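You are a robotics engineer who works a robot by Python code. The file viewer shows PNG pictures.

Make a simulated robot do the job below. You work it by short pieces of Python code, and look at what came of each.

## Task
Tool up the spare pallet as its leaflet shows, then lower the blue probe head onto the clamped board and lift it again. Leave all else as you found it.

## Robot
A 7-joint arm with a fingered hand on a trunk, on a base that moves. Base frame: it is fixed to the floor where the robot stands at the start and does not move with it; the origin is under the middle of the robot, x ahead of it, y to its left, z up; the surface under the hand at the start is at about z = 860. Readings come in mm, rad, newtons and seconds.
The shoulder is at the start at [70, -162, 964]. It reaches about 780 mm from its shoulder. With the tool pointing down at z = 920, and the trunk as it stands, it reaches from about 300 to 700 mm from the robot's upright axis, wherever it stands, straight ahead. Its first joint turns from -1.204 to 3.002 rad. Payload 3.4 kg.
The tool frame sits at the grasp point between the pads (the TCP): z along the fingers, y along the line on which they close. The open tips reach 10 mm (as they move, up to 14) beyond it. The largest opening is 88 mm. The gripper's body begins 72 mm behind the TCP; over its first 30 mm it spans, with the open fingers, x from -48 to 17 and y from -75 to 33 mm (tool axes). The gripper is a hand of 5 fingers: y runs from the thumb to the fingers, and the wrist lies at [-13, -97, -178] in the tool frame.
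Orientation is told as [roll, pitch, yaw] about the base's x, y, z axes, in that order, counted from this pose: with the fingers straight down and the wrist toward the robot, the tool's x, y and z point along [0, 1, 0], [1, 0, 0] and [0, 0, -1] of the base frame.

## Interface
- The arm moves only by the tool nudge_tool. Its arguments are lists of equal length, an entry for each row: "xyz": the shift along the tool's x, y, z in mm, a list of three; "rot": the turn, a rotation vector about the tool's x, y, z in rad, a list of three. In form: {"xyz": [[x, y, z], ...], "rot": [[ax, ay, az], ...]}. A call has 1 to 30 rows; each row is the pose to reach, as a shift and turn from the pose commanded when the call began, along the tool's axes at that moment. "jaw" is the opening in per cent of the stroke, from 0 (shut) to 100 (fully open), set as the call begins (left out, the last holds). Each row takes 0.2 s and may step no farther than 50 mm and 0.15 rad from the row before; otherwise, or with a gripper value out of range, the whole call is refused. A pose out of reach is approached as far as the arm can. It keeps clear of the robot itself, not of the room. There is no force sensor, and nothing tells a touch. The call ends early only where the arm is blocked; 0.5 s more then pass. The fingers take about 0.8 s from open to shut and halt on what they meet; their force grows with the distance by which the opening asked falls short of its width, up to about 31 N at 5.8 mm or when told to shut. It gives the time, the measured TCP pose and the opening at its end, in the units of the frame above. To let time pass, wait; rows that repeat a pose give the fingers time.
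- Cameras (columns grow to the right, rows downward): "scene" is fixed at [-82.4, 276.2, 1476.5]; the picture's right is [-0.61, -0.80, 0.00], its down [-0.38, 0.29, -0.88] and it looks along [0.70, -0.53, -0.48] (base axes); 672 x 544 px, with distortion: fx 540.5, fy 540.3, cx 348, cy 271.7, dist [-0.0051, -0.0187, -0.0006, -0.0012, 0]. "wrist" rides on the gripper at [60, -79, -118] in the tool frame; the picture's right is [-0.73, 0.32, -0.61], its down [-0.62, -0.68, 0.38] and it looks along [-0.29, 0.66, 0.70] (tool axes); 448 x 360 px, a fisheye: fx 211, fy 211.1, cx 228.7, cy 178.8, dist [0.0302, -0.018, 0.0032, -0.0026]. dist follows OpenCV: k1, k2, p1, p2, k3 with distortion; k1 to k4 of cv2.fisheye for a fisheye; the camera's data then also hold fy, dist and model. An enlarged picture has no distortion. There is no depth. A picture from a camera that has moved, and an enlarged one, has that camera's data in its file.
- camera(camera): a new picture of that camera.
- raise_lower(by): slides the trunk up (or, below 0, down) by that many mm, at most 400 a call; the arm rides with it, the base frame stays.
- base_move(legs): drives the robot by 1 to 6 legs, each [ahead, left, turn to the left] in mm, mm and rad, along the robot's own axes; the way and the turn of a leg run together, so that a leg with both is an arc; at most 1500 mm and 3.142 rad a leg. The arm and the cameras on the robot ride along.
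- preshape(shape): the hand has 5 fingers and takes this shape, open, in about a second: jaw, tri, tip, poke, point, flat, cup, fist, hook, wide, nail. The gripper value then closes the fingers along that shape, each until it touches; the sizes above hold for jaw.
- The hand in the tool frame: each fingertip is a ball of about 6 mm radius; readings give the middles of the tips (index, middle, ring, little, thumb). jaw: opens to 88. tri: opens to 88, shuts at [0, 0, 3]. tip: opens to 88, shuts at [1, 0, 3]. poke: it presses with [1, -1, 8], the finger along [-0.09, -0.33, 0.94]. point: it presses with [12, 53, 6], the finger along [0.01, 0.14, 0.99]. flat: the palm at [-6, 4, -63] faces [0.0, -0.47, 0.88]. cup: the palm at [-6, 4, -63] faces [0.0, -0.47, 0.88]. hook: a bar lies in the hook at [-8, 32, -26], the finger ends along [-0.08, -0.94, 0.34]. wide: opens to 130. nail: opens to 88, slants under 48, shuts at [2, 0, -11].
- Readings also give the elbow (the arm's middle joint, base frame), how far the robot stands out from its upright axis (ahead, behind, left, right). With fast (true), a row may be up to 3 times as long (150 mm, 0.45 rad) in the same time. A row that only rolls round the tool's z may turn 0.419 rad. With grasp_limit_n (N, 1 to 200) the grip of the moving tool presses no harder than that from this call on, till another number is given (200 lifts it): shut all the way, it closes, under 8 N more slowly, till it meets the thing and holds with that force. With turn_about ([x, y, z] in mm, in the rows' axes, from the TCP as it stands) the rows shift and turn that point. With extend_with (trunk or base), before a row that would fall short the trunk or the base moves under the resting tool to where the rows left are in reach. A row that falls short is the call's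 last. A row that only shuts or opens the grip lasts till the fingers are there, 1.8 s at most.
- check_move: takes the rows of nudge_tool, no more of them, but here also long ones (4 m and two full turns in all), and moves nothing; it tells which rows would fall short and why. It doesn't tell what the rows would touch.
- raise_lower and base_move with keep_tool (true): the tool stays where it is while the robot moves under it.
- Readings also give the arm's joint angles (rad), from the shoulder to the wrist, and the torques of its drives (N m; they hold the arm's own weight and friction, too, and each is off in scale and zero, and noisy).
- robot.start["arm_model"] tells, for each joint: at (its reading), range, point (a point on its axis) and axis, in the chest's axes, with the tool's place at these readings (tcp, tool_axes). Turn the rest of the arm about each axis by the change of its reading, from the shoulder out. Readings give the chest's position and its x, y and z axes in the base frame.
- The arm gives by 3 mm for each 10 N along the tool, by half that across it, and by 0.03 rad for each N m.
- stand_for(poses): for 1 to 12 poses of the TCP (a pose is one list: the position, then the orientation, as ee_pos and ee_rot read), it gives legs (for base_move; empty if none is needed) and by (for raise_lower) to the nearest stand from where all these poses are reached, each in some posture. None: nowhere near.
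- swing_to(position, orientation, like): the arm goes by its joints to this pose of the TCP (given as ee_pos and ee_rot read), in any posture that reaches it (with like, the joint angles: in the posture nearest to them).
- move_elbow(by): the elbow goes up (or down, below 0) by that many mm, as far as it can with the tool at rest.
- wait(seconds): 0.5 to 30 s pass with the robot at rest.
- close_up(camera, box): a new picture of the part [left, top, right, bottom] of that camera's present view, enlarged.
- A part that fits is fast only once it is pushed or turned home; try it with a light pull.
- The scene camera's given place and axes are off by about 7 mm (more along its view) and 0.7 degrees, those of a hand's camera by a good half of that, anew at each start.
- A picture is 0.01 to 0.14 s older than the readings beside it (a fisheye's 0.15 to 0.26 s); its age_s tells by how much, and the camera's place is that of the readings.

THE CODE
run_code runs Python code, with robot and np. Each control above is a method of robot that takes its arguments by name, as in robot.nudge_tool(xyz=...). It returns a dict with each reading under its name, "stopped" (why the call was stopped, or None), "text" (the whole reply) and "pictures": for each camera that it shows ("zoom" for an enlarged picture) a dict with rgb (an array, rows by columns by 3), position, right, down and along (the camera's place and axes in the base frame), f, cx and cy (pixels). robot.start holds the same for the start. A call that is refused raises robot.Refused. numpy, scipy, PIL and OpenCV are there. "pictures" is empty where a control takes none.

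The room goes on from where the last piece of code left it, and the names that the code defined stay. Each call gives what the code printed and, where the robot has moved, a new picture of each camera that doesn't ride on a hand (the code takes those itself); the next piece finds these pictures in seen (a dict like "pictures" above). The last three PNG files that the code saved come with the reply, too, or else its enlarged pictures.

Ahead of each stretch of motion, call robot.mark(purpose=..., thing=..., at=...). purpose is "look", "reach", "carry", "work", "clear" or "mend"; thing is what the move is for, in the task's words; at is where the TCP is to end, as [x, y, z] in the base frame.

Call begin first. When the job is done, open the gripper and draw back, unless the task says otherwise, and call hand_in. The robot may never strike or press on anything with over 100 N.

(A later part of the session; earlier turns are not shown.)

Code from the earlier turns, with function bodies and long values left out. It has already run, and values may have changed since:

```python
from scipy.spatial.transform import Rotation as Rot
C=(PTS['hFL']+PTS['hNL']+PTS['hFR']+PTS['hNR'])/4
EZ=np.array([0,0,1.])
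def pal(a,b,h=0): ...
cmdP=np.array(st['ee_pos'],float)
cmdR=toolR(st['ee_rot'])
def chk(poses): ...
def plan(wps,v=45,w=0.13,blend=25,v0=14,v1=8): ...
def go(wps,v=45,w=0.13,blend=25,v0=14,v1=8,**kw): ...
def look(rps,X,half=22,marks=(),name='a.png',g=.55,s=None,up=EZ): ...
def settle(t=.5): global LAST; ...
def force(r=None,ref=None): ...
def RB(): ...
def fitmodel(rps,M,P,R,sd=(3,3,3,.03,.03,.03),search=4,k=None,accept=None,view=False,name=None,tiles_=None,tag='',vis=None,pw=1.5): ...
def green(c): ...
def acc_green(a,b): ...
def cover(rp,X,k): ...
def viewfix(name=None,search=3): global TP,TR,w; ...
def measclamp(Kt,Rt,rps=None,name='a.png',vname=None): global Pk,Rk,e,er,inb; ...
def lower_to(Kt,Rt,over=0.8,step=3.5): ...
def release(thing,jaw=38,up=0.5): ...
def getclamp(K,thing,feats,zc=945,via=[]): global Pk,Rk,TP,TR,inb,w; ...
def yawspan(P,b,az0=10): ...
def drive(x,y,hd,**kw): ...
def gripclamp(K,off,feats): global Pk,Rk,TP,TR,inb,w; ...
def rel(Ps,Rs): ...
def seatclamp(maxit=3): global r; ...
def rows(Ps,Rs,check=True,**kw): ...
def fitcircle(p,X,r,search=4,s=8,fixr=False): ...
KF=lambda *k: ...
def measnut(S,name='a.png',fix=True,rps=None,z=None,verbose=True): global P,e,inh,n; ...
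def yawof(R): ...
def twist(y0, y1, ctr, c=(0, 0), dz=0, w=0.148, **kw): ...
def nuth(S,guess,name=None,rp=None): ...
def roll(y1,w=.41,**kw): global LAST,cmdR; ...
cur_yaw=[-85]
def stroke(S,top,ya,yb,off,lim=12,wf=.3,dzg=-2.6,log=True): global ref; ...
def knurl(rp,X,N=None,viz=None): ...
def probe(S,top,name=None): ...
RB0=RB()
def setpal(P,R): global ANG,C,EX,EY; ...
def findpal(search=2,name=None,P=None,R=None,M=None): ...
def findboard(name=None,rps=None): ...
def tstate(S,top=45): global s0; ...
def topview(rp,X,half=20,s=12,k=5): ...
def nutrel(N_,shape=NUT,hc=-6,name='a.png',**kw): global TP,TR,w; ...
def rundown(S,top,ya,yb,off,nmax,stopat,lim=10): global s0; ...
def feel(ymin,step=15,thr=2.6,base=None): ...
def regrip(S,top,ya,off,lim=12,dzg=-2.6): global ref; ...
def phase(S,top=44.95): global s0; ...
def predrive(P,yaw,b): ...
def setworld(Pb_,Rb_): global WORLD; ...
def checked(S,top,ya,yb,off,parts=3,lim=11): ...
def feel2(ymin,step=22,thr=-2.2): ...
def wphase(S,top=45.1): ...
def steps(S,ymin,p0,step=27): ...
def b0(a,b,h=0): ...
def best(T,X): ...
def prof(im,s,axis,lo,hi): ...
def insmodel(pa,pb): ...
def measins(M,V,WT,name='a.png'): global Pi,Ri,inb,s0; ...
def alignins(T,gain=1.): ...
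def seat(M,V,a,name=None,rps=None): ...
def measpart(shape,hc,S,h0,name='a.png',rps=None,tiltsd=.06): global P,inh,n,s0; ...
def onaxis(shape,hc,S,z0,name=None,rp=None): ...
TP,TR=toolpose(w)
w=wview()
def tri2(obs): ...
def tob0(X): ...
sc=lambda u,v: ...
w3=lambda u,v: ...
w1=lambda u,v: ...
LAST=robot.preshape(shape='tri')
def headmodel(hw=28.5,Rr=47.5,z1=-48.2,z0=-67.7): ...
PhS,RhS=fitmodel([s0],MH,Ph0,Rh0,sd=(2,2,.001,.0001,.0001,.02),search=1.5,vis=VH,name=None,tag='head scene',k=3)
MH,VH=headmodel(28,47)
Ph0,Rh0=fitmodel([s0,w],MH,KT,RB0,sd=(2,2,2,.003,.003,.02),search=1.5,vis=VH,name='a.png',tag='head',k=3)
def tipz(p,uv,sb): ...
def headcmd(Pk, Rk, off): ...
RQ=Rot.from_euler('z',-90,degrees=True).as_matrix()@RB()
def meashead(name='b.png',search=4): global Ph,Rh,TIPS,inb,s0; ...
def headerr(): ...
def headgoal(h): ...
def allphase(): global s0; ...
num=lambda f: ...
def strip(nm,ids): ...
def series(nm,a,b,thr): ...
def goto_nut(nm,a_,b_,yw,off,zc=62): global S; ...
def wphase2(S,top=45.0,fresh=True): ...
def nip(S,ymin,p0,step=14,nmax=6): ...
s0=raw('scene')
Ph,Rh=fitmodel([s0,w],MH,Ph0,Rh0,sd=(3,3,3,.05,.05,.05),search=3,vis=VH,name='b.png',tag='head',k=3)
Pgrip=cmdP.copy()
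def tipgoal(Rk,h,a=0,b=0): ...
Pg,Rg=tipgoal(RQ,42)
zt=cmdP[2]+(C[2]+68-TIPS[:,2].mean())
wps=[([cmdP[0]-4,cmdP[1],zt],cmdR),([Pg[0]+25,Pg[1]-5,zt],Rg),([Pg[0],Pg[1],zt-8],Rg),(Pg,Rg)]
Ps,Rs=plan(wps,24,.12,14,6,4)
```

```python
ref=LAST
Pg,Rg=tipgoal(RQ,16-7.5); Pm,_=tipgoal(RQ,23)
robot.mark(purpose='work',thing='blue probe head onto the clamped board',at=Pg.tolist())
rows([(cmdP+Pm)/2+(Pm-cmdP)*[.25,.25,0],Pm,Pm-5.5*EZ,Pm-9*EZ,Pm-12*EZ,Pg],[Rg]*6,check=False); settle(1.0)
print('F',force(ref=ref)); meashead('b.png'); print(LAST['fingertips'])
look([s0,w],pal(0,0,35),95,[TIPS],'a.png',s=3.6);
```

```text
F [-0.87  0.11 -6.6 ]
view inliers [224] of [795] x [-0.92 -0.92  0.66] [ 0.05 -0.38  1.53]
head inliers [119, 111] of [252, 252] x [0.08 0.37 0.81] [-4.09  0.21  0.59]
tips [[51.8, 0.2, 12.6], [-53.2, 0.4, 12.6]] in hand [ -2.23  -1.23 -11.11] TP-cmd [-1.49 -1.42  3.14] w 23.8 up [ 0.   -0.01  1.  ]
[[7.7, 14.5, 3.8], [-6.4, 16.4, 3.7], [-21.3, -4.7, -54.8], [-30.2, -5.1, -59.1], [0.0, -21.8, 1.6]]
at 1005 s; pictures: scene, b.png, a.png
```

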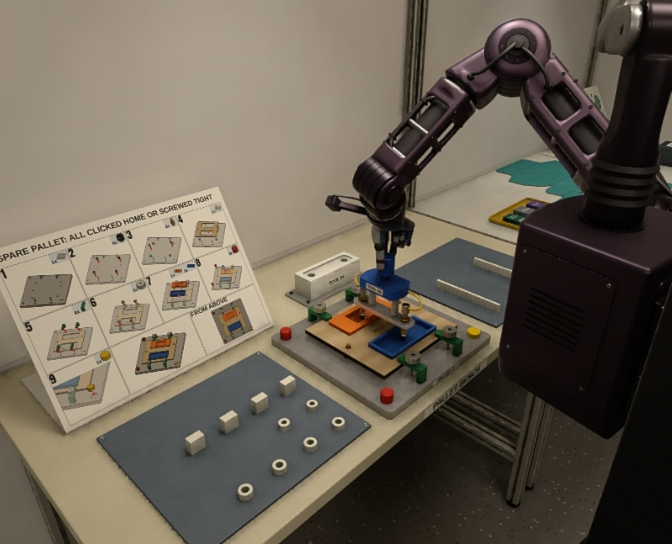

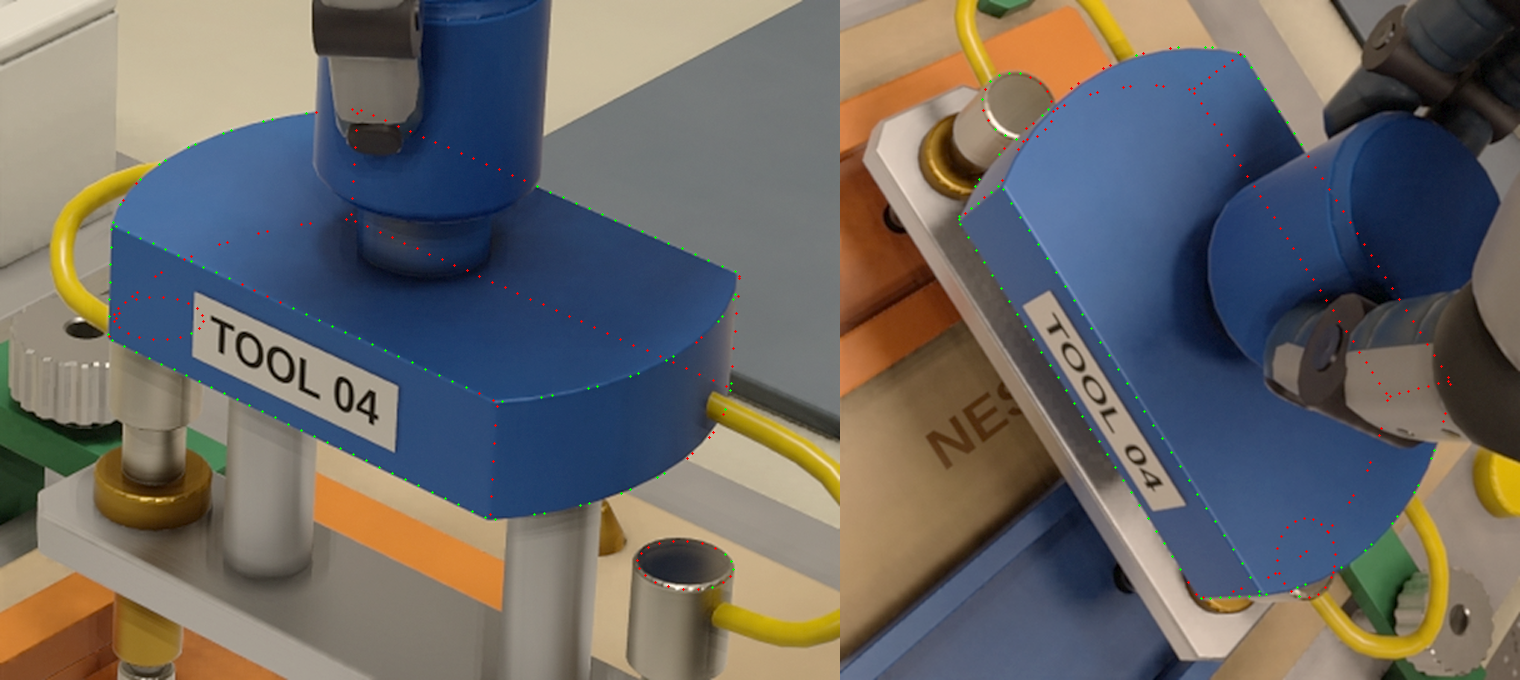

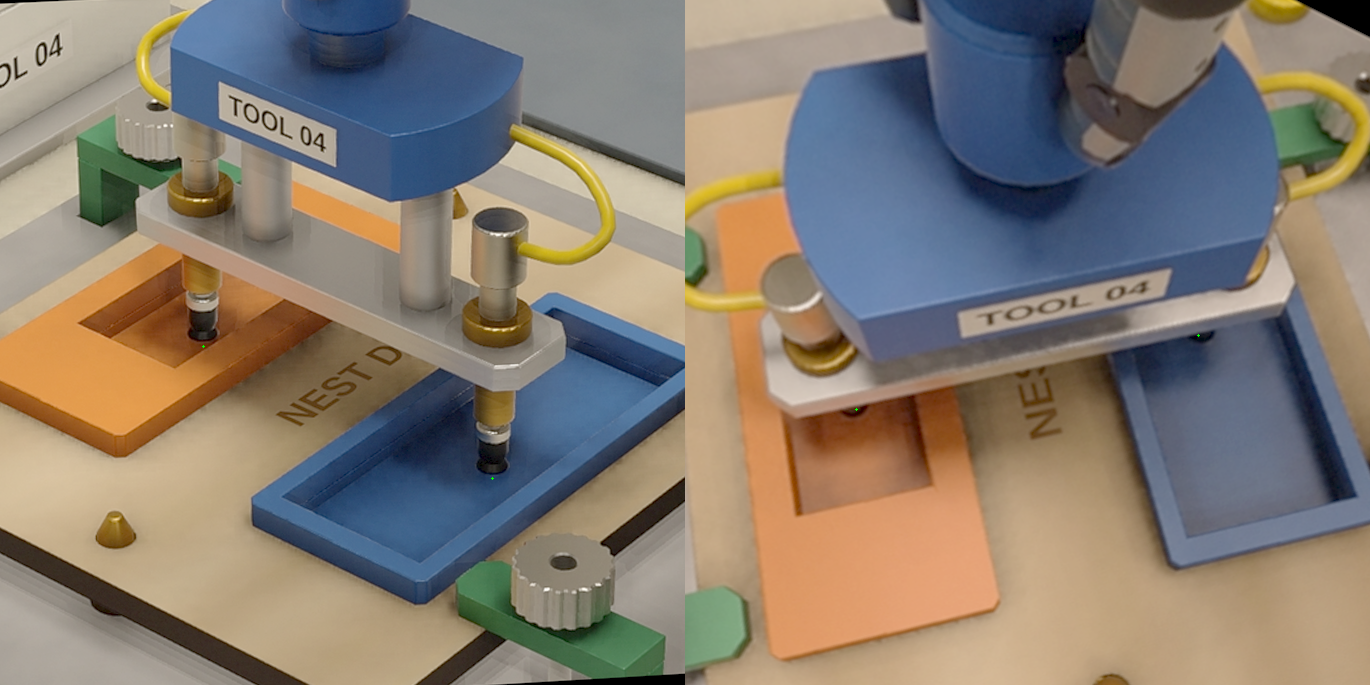

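```python
rows([cmdP-2*EZ]*3,[cmdR]*3,check=False); print('F',force(ref=ref))
P0=cmdP.copy(); R0_=cmdR.copy()
RW=Rot.from_euler('z',90,degrees=True).as_matrix()@RQ
Pg,Rg=tipgoal(RW,36); Pg[2]=P0[2]+(36-6.5)
robot.mark(purpose='work',thing='blue probe head, lift and lower onto the board',at=Pg.tolist())
wps=[(P0+38*EZ,R0_),(Pg+10*EZ,Rg),(Pg,Rg)]
Ps,Rs=plan(wps,16,.125,3,6,4); print(len(Ps),np.round(Ps,0).tolist(),[round(yawof(r)) for r in Rs])
rows(Ps,Rs); cur_yaw[0]=yawof(cmdR); settle(.8)
meashead('b.png'); print(LAST['fingertips'])
look([s0,w],pal(0,0,35),95,[TIPS],'a.png',s=3.6);
```

```text
F [-1.14  0.22 -7.57]
17 [[584.0, -314.0, 1048.0], [584.0, -314.0, 1063.0], [584.0, -314.0, 1073.0], [584.0, -314.0, 1073.0], [584.0, -313.0, 1073.0], [584.0, -313.0, 1073.0], [584.0, -313.0, 1074.0], [584.0, -313.0, 1074.0], [584.0, -312.0, 1074.0], [584.0, -312.0, 1074.0], [584.0, -312.0, 1074.0], [584.0, -311.0, 1074.0], [584.0, -311.0, 1074.0], [584.0, -311.0, 1074.0], [584.0, -311.0, 1074.0], [584.0, -310.0, 1074.0], [584.0, -310.0, 1065.0]] [-58, -58, -56, -49, -42, -35, -29, -22, -15, -8, -1, 5, 12, 19, 26, 32, 32]
view inliers [183] of [763] x [ 0.16 -1.82  0.19] [-0.4  -1.81  1.1 ]
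head inliers [133, 87] of [252, 252] x [ 0.56 -0.92 -1.43] [15.3   0.74  5.32]
tips [[2.3, 54.6, 37.6], [2.4, -50.3, 35.6]] in hand [-3.32 -1.26 -9.68] TP-cmd [-0.54 -1.15  1.05] w 23.9 up [ 0.01 -0.02  1.  ]
[[8.8, 15.3, 3.2], [-6.4, 16.4, 3.7], [-21.3, -4.7, -54.8], [-30.2, -5.1, -59.1], [0.0, -21.8, 1.6]]
at 1010 s; pictures: scene, b.png, a.png
```

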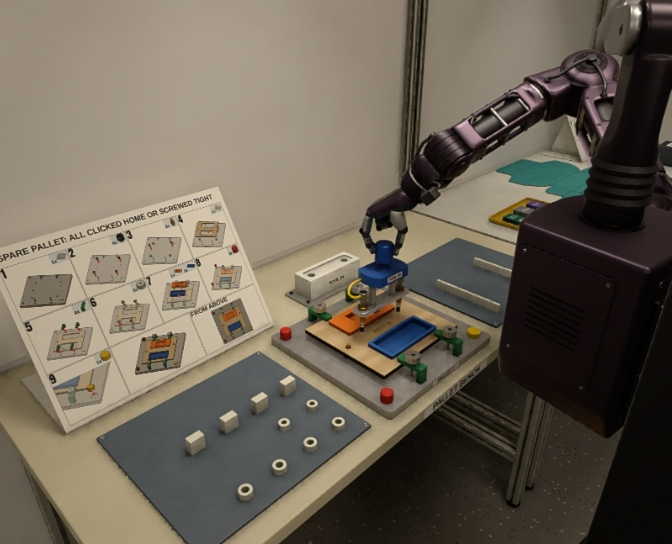

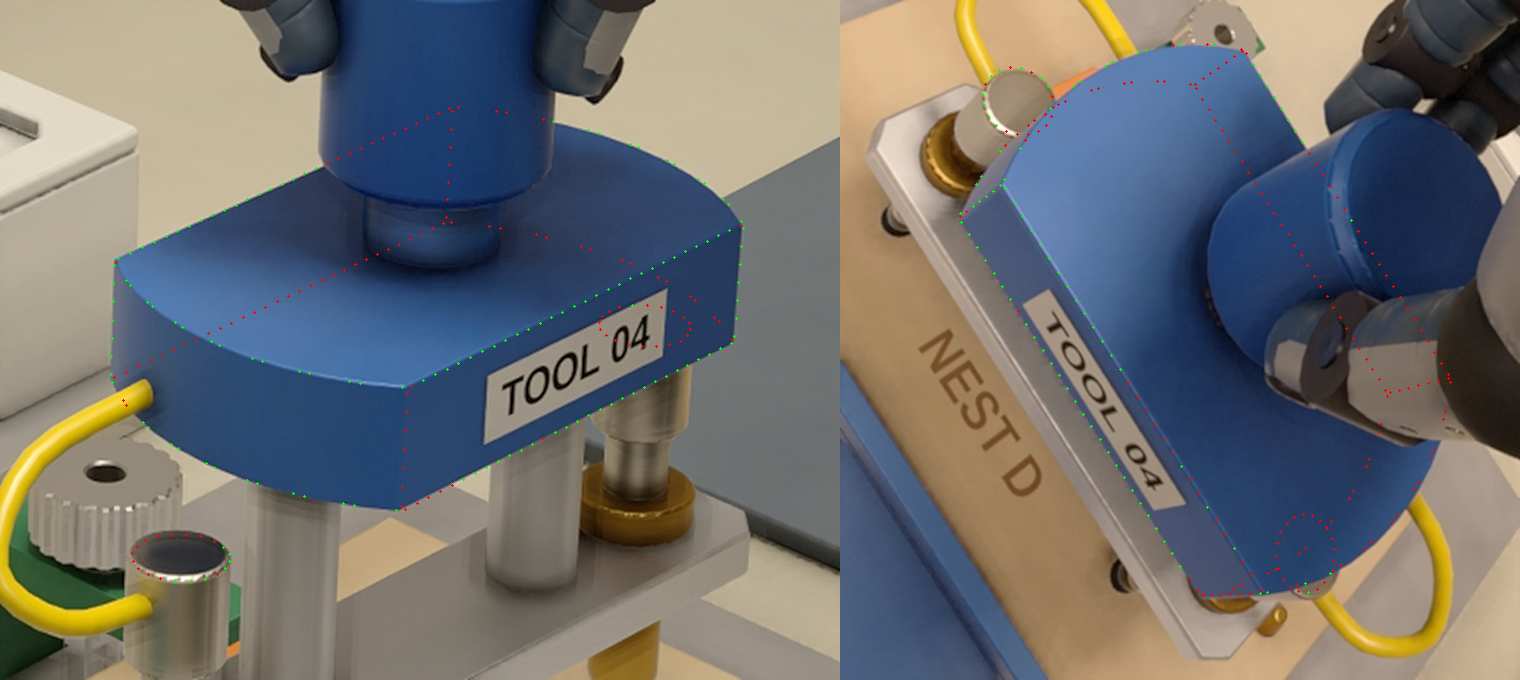

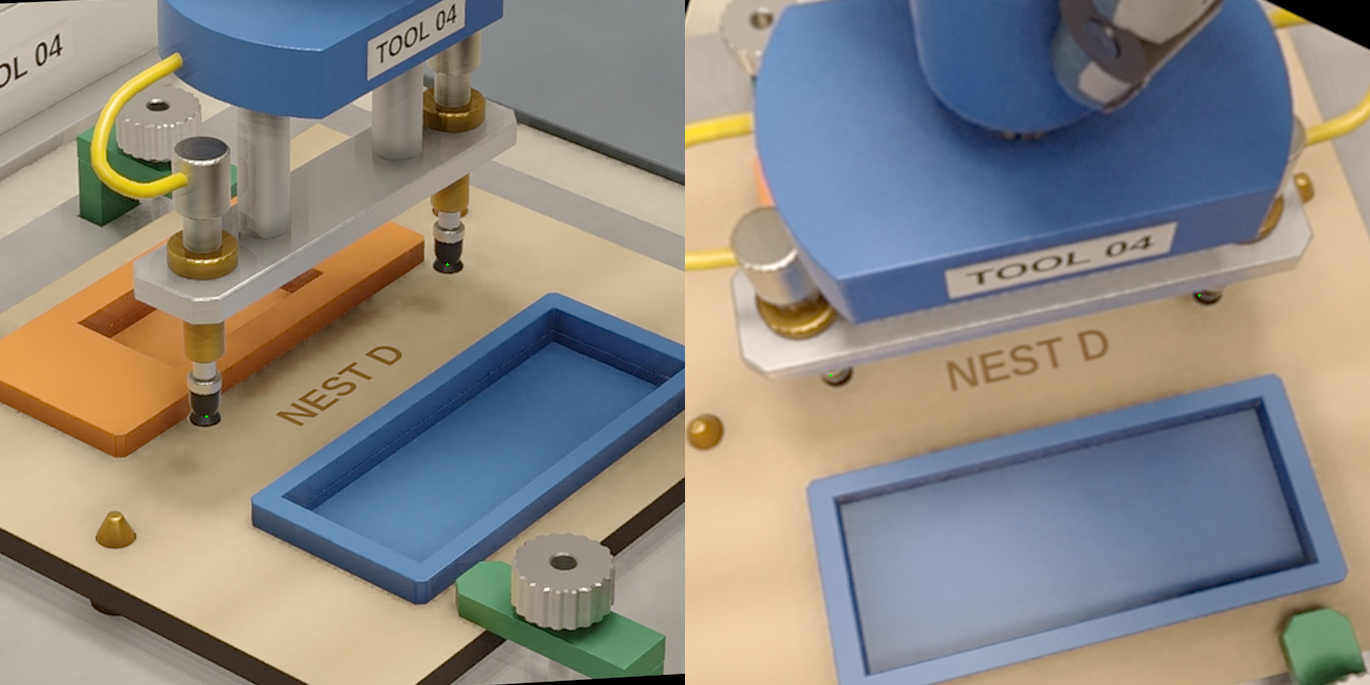

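```python
ref=LAST
Pg,Rg=tipgoal(RW,20.9-8); Pm,_=tipgoal(RW,27)
robot.mark(purpose='work',thing='blue probe head onto the clamped board',at=Pg.tolist())
rows([Pm,Pm-5*EZ,Pm-9*EZ,Pm-12*EZ,Pg],[Rg]*5,check=False); settle(1.0)
print('F',force(ref=ref)); meashead('b.png'); print(LAST['fingertips'])
look([s0,w],pal(0,0,35),95,[TIPS],'a.png',s=3.6);
```

```text
F [-0.99 -0.98 -7.02]
view inliers [169] of [762] x [ 1.44 -0.35  0.69] [ 0.26 -1.99  0.5 ]
head inliers [137, 104] of [252, 252] x [-0.83  0.56  1.43] [-10.39  -9.22  -3.82]
tips [[-0.0, 51.0, 16.1], [-0.3, -54.0, 16.0]] in hand [ -2.39  -1.67 -11.11] TP-cmd [-0.36 -0.48  2.8 ] w 24.2 up [ 0.01 -0.    1.  ]
[[8.8, 15.3, 3.2], [-6.4, 16.4, 3.7], [-21.3, -4.7, -54.8], [-30.2, -5.1, -59.1], [0.0, -21.8, 1.6]]
at 1012 s; pictures: scene, b.png, a.png
```

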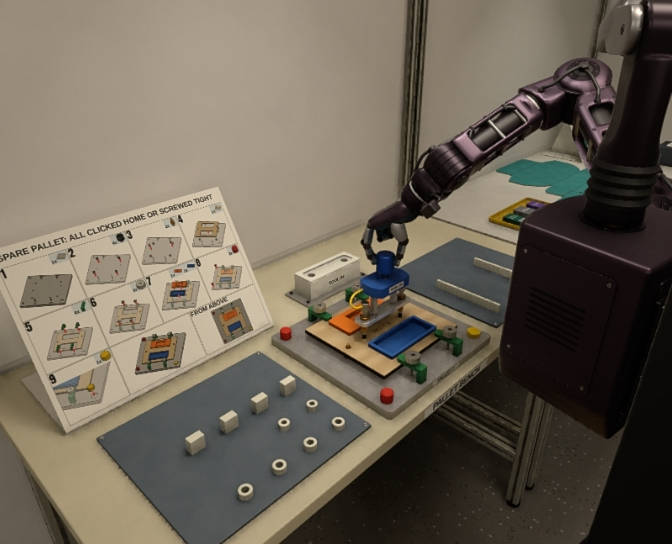

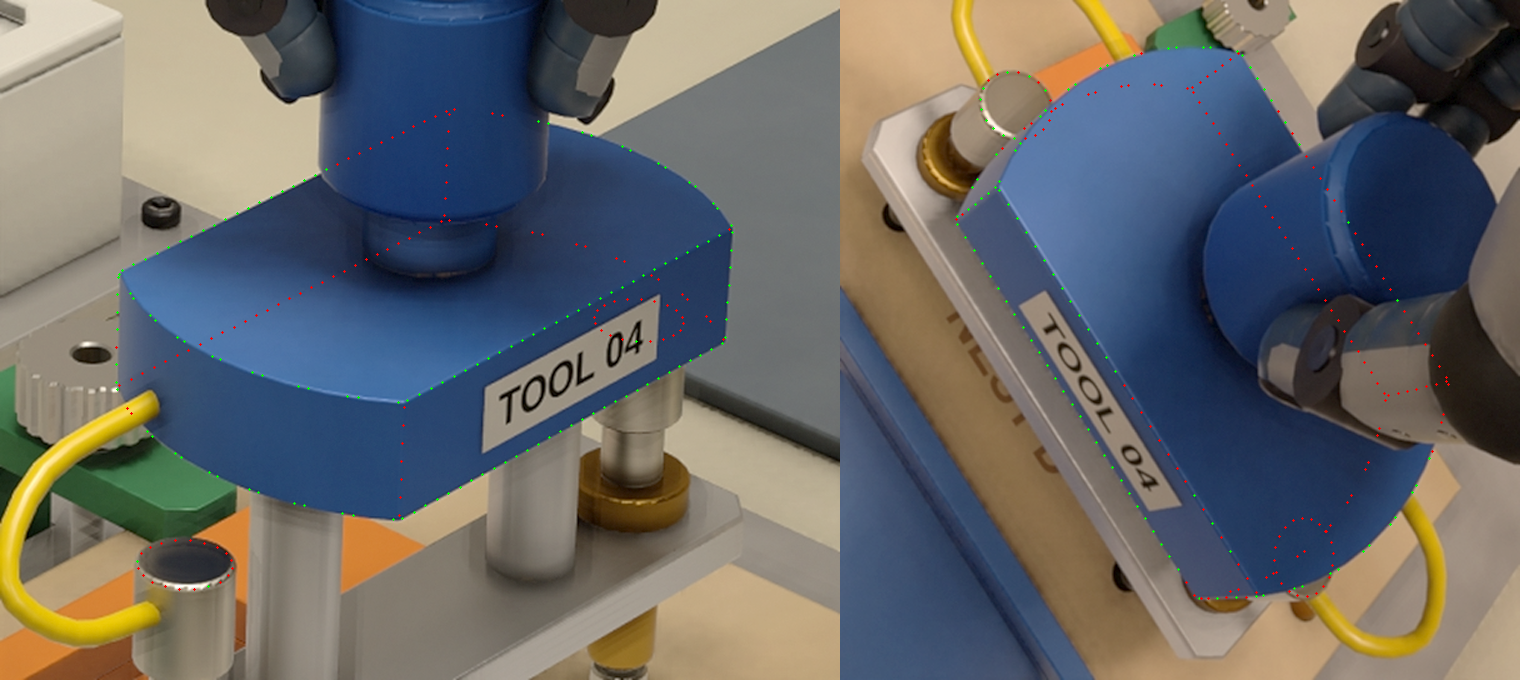

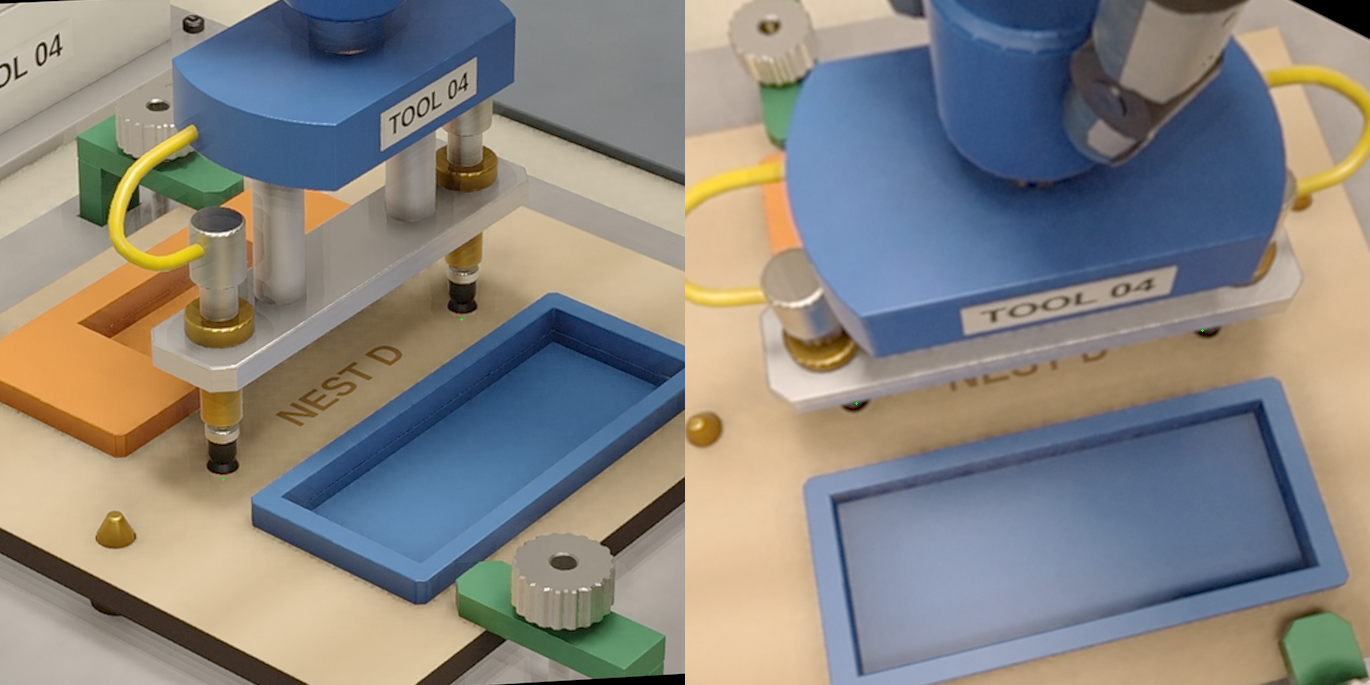

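```python
Pg,Rg=headgoal(57); print(Pg,yawof(Rg),Pgrip)
Pg=np.array([(Pg[0]+Pgrip[0])/2,(Pg[1]+Pgrip[1])/2,Pgrip[2]+56])
robot.mark(purpose='carry',thing='blue probe head, lift and back to its dock',at=(Pg-56*EZ).tolist())
zt=1095.
wps=[([cmdP[0],cmdP[1],zt],cmdR),([Pg[0],Pg[1],zt],Rg),(Pg,Rg)]
Ps,Rs=plan(wps,26,.12,18,6,4); print(len(Ps),np.round(Ps,0).tolist())
rows(Ps,Rs); cur_yaw[0]=yawof(cmdR); settle(.8)
meashead('b.png'); headerr(); print(LAST['fingertips'])
look([s0,w],Ph0-110*EZ,85,[TIPS],'a.png',s=4);
```

```text
[ 829.34 -358.23 1075.72] 33.17345869975415 [ 827.65 -361.01 1019.21]
14 [[582.0, -312.0, 1055.0], [582.0, -312.0, 1079.0], [597.0, -315.0, 1095.0], [621.0, -320.0, 1095.0], [646.0, -324.0, 1095.0], [670.0, -329.0, 1095.0], [694.0, -334.0, 1095.0], [718.0, -338.0, 1095.0], [742.0, -343.0, 1095.0], [766.0, -348.0, 1095.0], [790.0, -352.0, 1095.0], [815.0, -357.0, 1095.0], [828.0, -360.0, 1084.0], [828.0, -360.0, 1075.0]]
view inliers [136] of [281] x [1.04 0.16 0.21] [-0.12 -0.21  0.92]
head inliers [134, 40] of [252, 252] x [ 0.69 -0.52 -0.17] [14.1   9.2  14.61]
tips [[235.6, -32.9, 46.2], [238.3, -137.9, 44.3]] in hand [ -3.2   -1.37 -10.95] TP-cmd [ 1.61 -1.09 -2.1 ] w 23.9 up [ 0.02 -0.02  1.  ]
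tips [[-0.79, -0.01, 52.41], [0.33, 0.02, 50.52]]
plate [[-0.24, -0.76, 52.4], [0.89, -0.73, 50.5]]
rot [1.03 0.75 0.62]
[[8.8, 15.3, 3.2], [-7.0, 18.6, 3.0], [-21.3, -4.7, -54.8], [-30.2, -5.1, -59.1], [0.0, -21.8, 1.6]]
at 1016 s; pictures: scene, b.png, a.png
```

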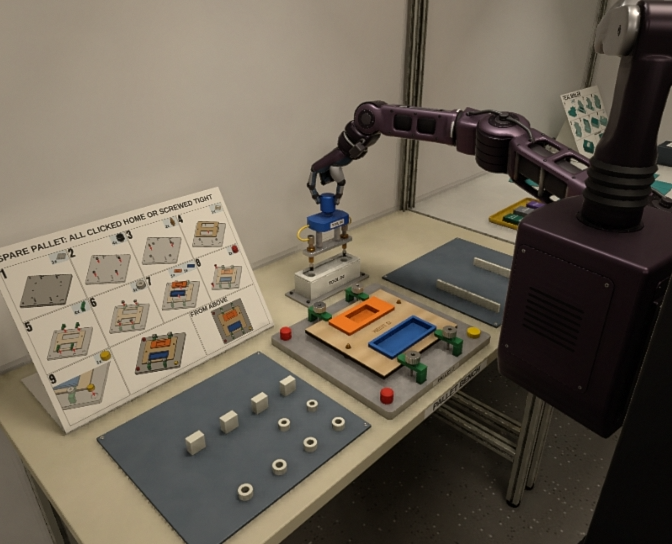

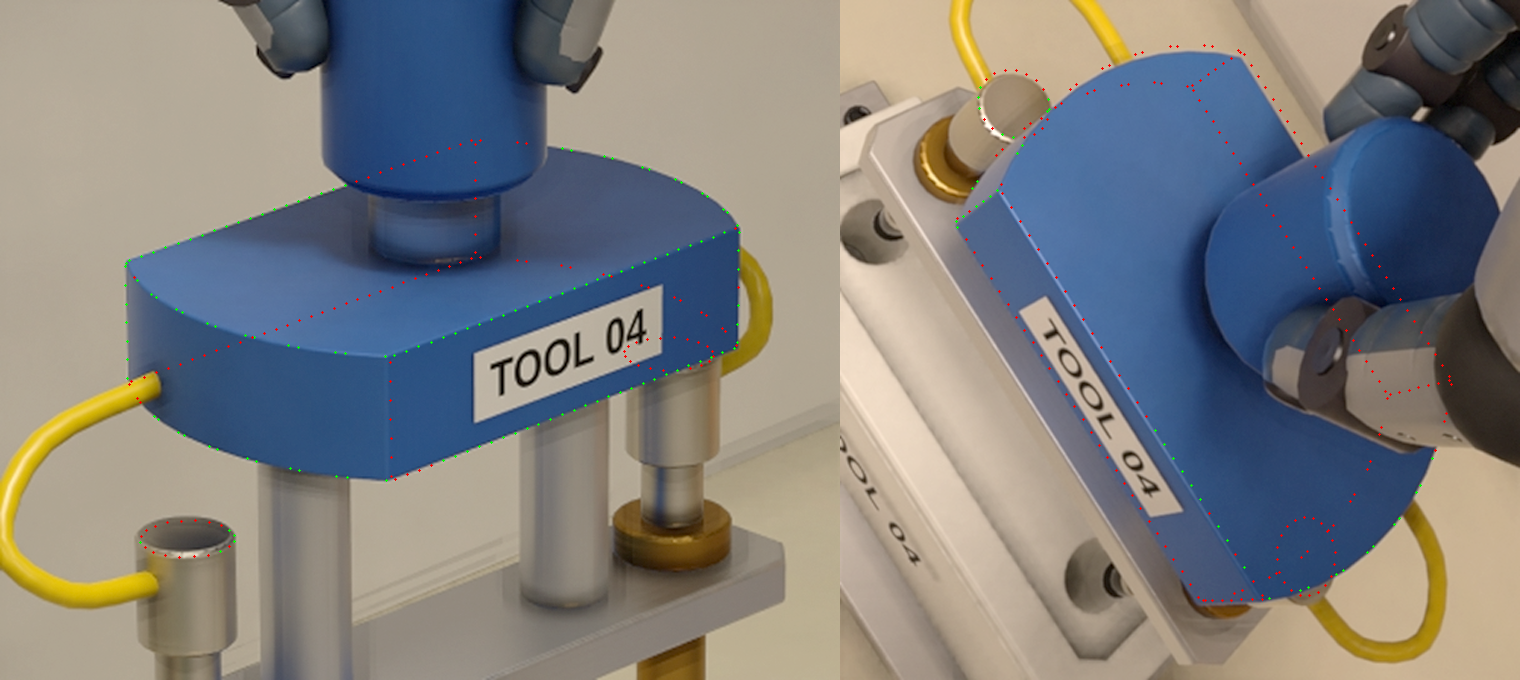

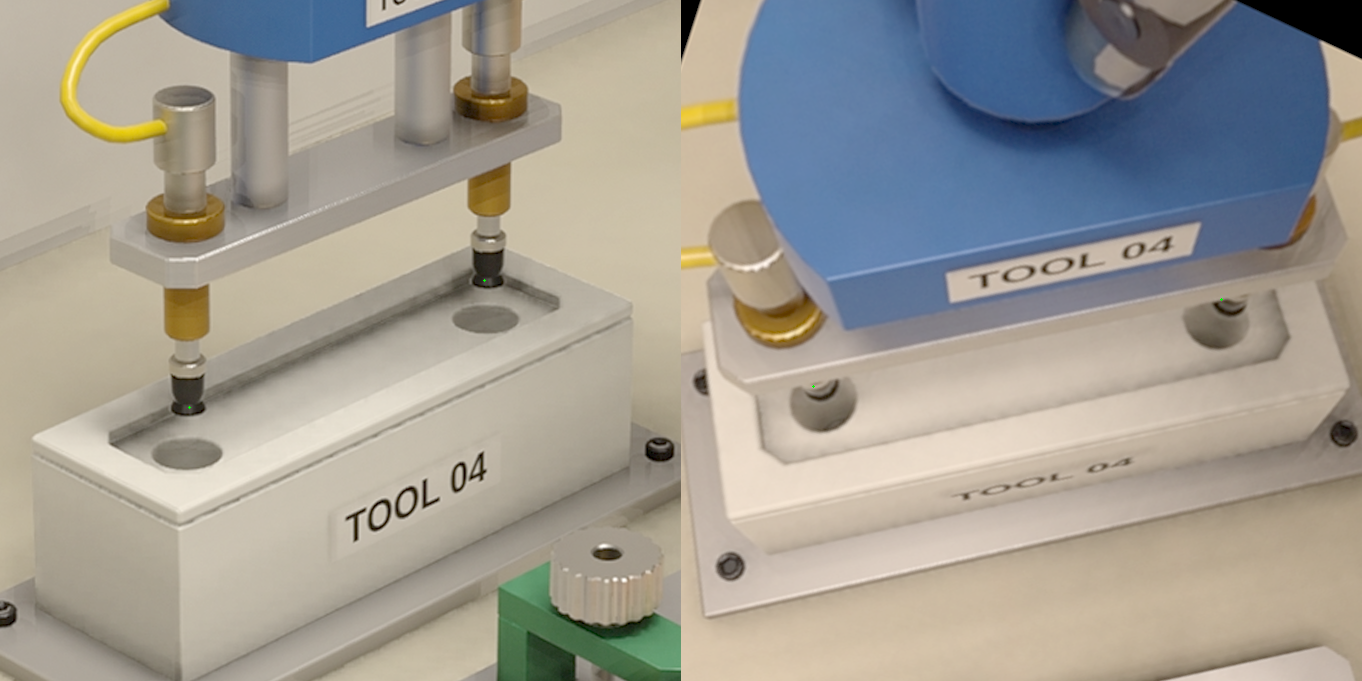

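```python
Pg,Rg=headgoal(8.5); print(Pg-cmdP)
go([(Pg,Rg)],v=16,v0=6,v1=4); cur_yaw[0]=yawof(cmdR); settle()
meashead('b.png'); headerr()
look([s0,w],Ph0-110*EZ,85,[],'a.png',s=4);
```

```text
[ -0.43   0.66 -42.95]
t 1017.5 pos [829.4, -358.8, 1030.8] rot [0.006, 0.002, 0.567] w 23.9 stopped None
view inliers [116] of [254] x [ 0.73 -0.09 -0.09] [-0.1  -0.35  0.06]
head inliers [130, 77] of [252, 252] x [-0.41  0.36 -0.66] [-5.58 -0.31 -9.11]
tips [[235.6, -31.3, 3.9], [236.4, -136.3, 2.4]] in hand [ -2.68  -1.52 -10.29] TP-cmd [ 1.41  0.08 -0.58] w 23.9 up [ 0.02 -0.01  1.  ]
tips [[-0.77, 1.57, 10.06], [-1.53, 1.58, 8.68]]
plate [[-0.15, 1.02, 10.05], [-0.91, 1.03, 8.67]]
rot [ 0.76  0.85 -0.41]
at 1018 s; pictures: scene, b.png, a.png
```

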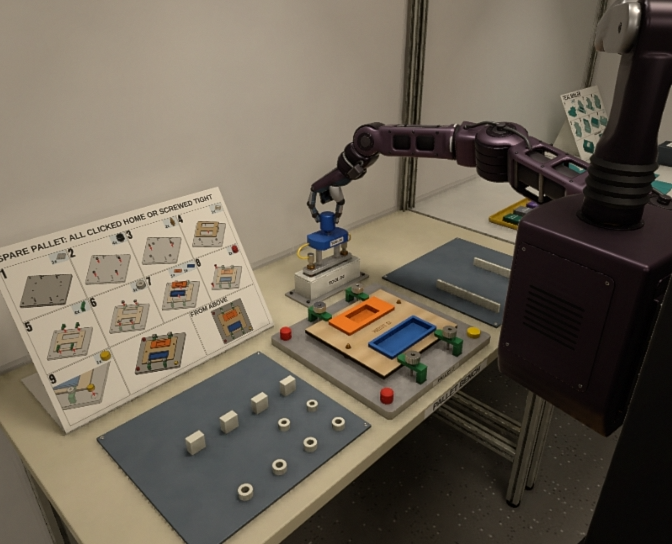

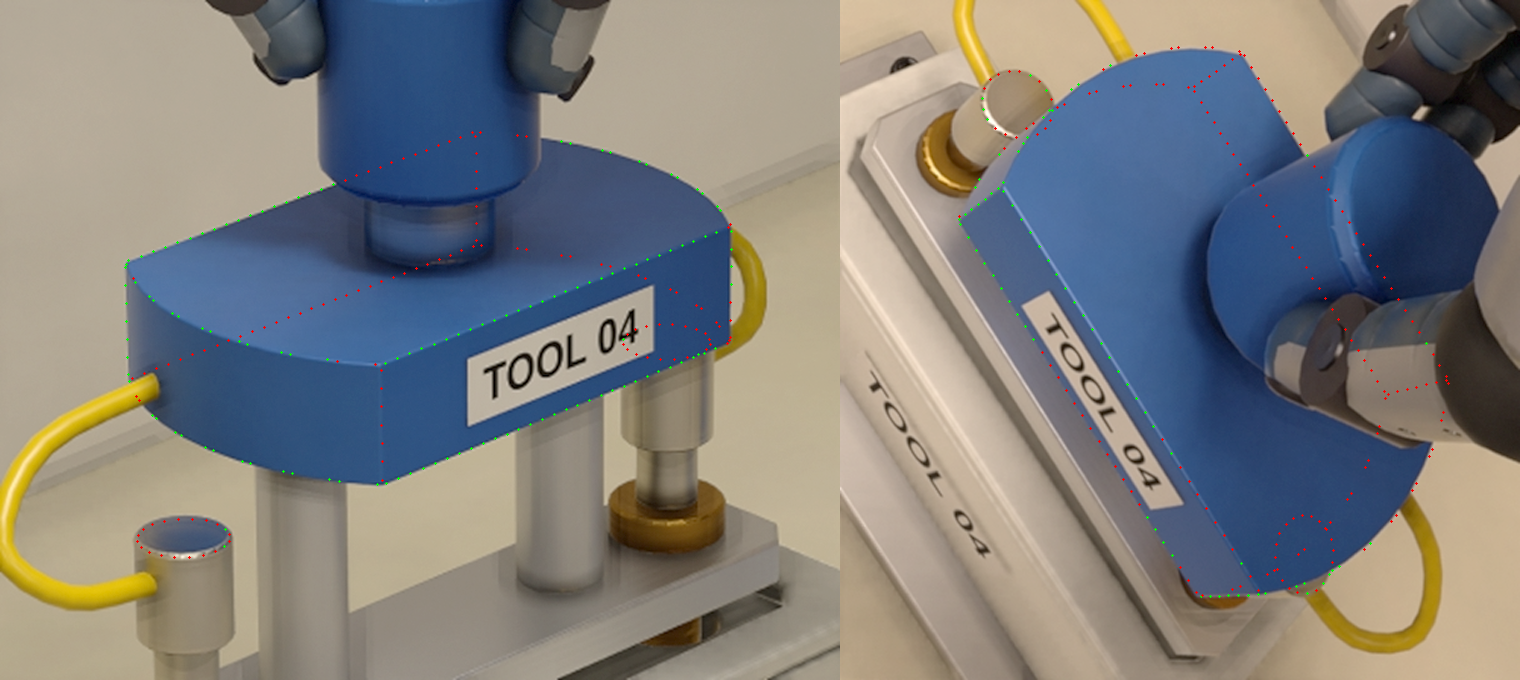

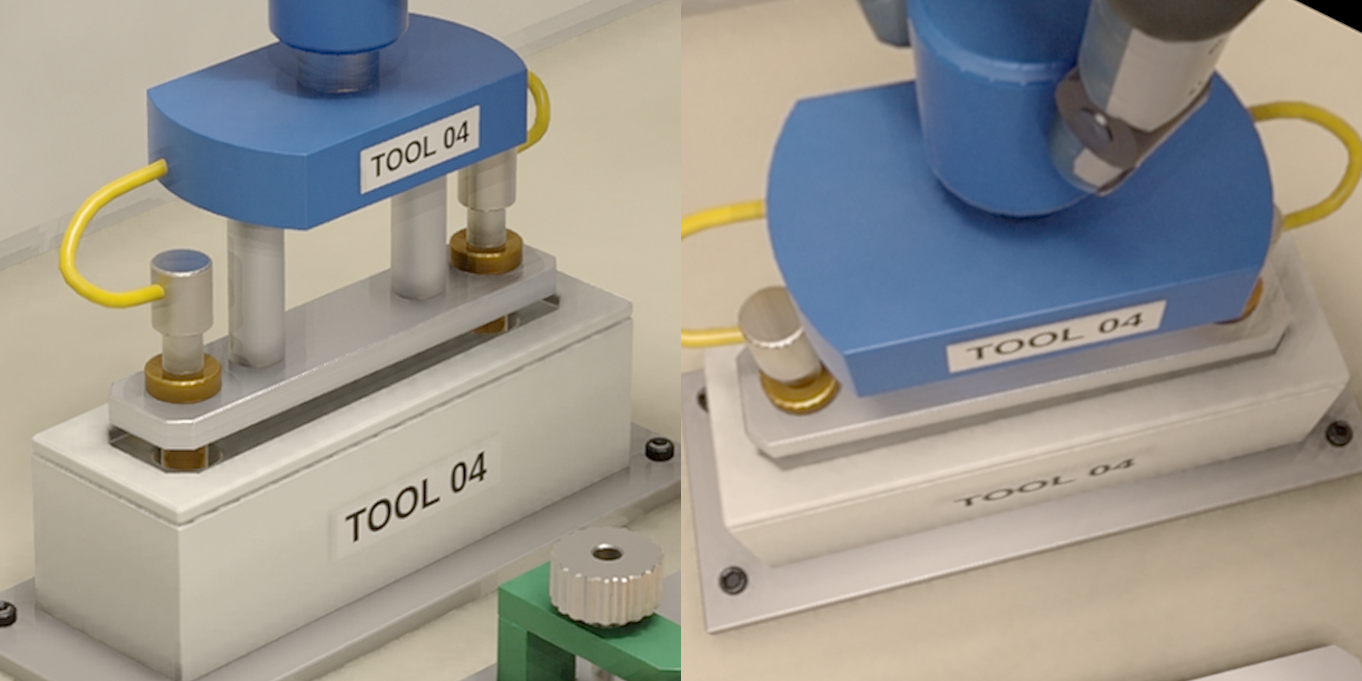

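```python
Pg,Rg=headgoal(-1.5); print(Pg-cmdP)
rows([Pg+7.5*EZ,Pg+4*EZ,Pg+1.5*EZ,Pg],[Rg]*4,check=False); cur_yaw[0]=yawof(cmdR); settle()
meashead('b.png'); headerr()
look([s0,w],Ph0-110*EZ,85,[],'a.png',s=4);
```

```text
[  0.68  -0.91 -10.86]
view inliers [106] of [250] x [1.87 1.13 0.04] [ 0.33 -0.41  1.11]
head inliers [131, 58] of [252, 252] x [-0.05  0.4   0.86] [-12.91  -7.3    6.45]
tips [[236.6, -34.0, -4.4], [239.2, -138.9, -4.0]] in hand [ -2.32  -1.34 -11.15] TP-cmd [0.56 0.8  2.08] w 23.9 up [0. 0. 1.]
tips [[0.18, -1.07, 1.75], [1.28, -1.06, 2.26]]
plate [[0.26, -0.86, 1.75], [1.35, -0.85, 2.26]]
rot [-0.28  0.11  0.6 ]
at 1020 s; pictures: scene, b.png, a.png
```

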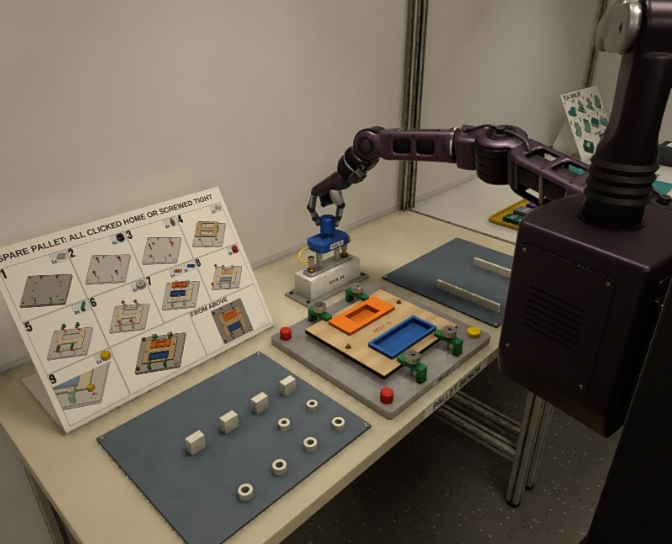

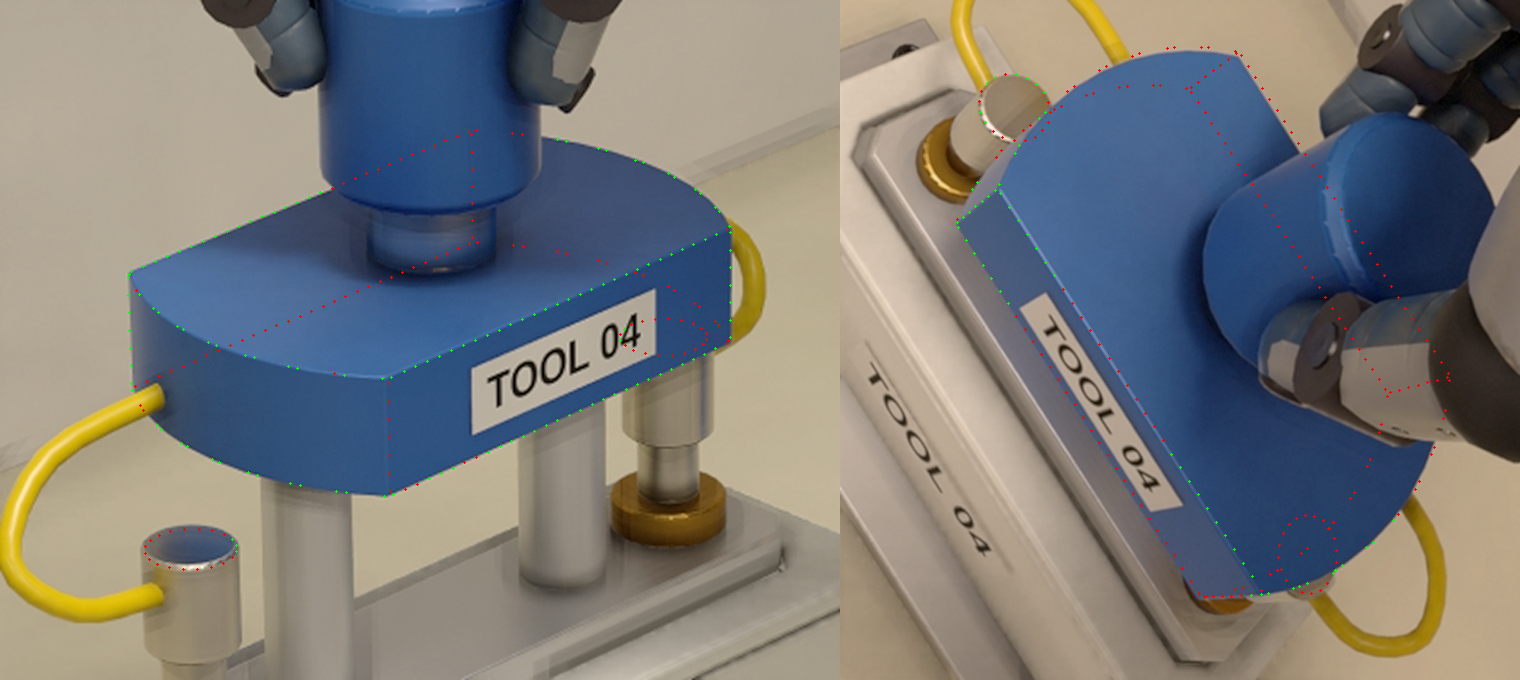

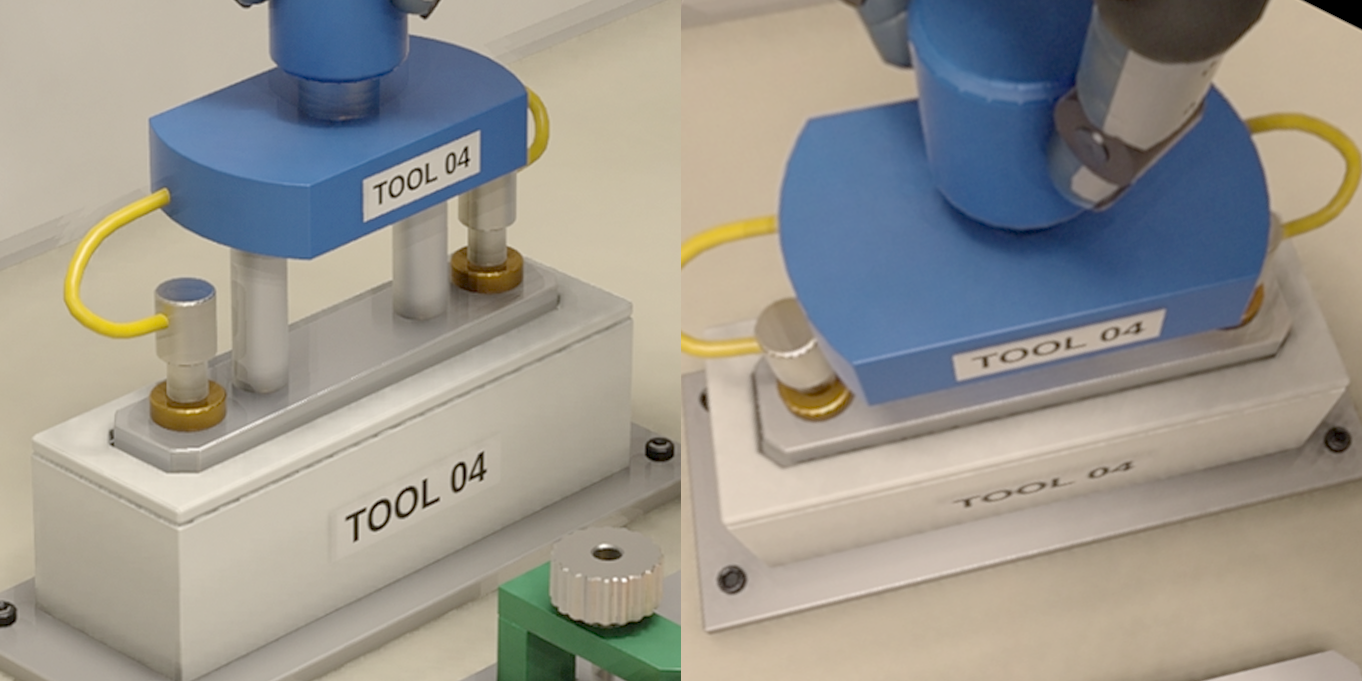

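```python
ref=LAST
Pg,Rg=headgoal(0); d=Pg-cmdP; print(d)
rows([cmdP+d*[1,1,.2],Pg],[Rg]*2,check=False); cur_yaw[0]=yawof(cmdR); settle()
print(force(ref=ref))
meashead('b.png'); headerr()
P_,R_=fitmodel([s0],MH,PhS,RhS,sd=(1,1,3,.02,.02,.02),search=3,vis=VH,tag='head',k=3); print('scene only',RB0.T@(P_-PhS),np.degrees(Rot.from_matrix(RhS.T@R_).as_rotvec()))
look([s0,w],Ph0-110*EZ,85,[],'a.png',s=4);
```

```text
[-0.9   0.71 -2.  ]
[-0.59  1.74 -0.37]
view inliers [140] of [248] x [1.3  0.87 1.75] [ 0.49 -0.76  1.91]
head inliers [133, 79] of [252, 252] x [ 0.91 -0.48 -2.77] [  0.38  -6.08 -14.25]
tips [[238.3, -33.8, -6.8], [238.0, -138.8, -6.7]] in hand [-3.22 -0.84 -8.39] TP-cmd [0.33 0.07 4.35] w 23.7 up [-0.  0.  1.]
tips [[1.88, -0.96, -0.57], [0.09, -0.95, -0.45]]
plate [[1.81, -0.91, -0.57], [0.02, -0.9, -0.45]]
rot [-0.07 -0.1  -0.98]
head inliers [130] of [252] x [ 0.23 -0.35 -0.43] [ 0.49 -0.77 -3.86]
scene only [ 0.17 -0.38 -0.43] [ 0.02 -0.05 -0.22]
at 1021 s; pictures: scene, b.png, a.png
```

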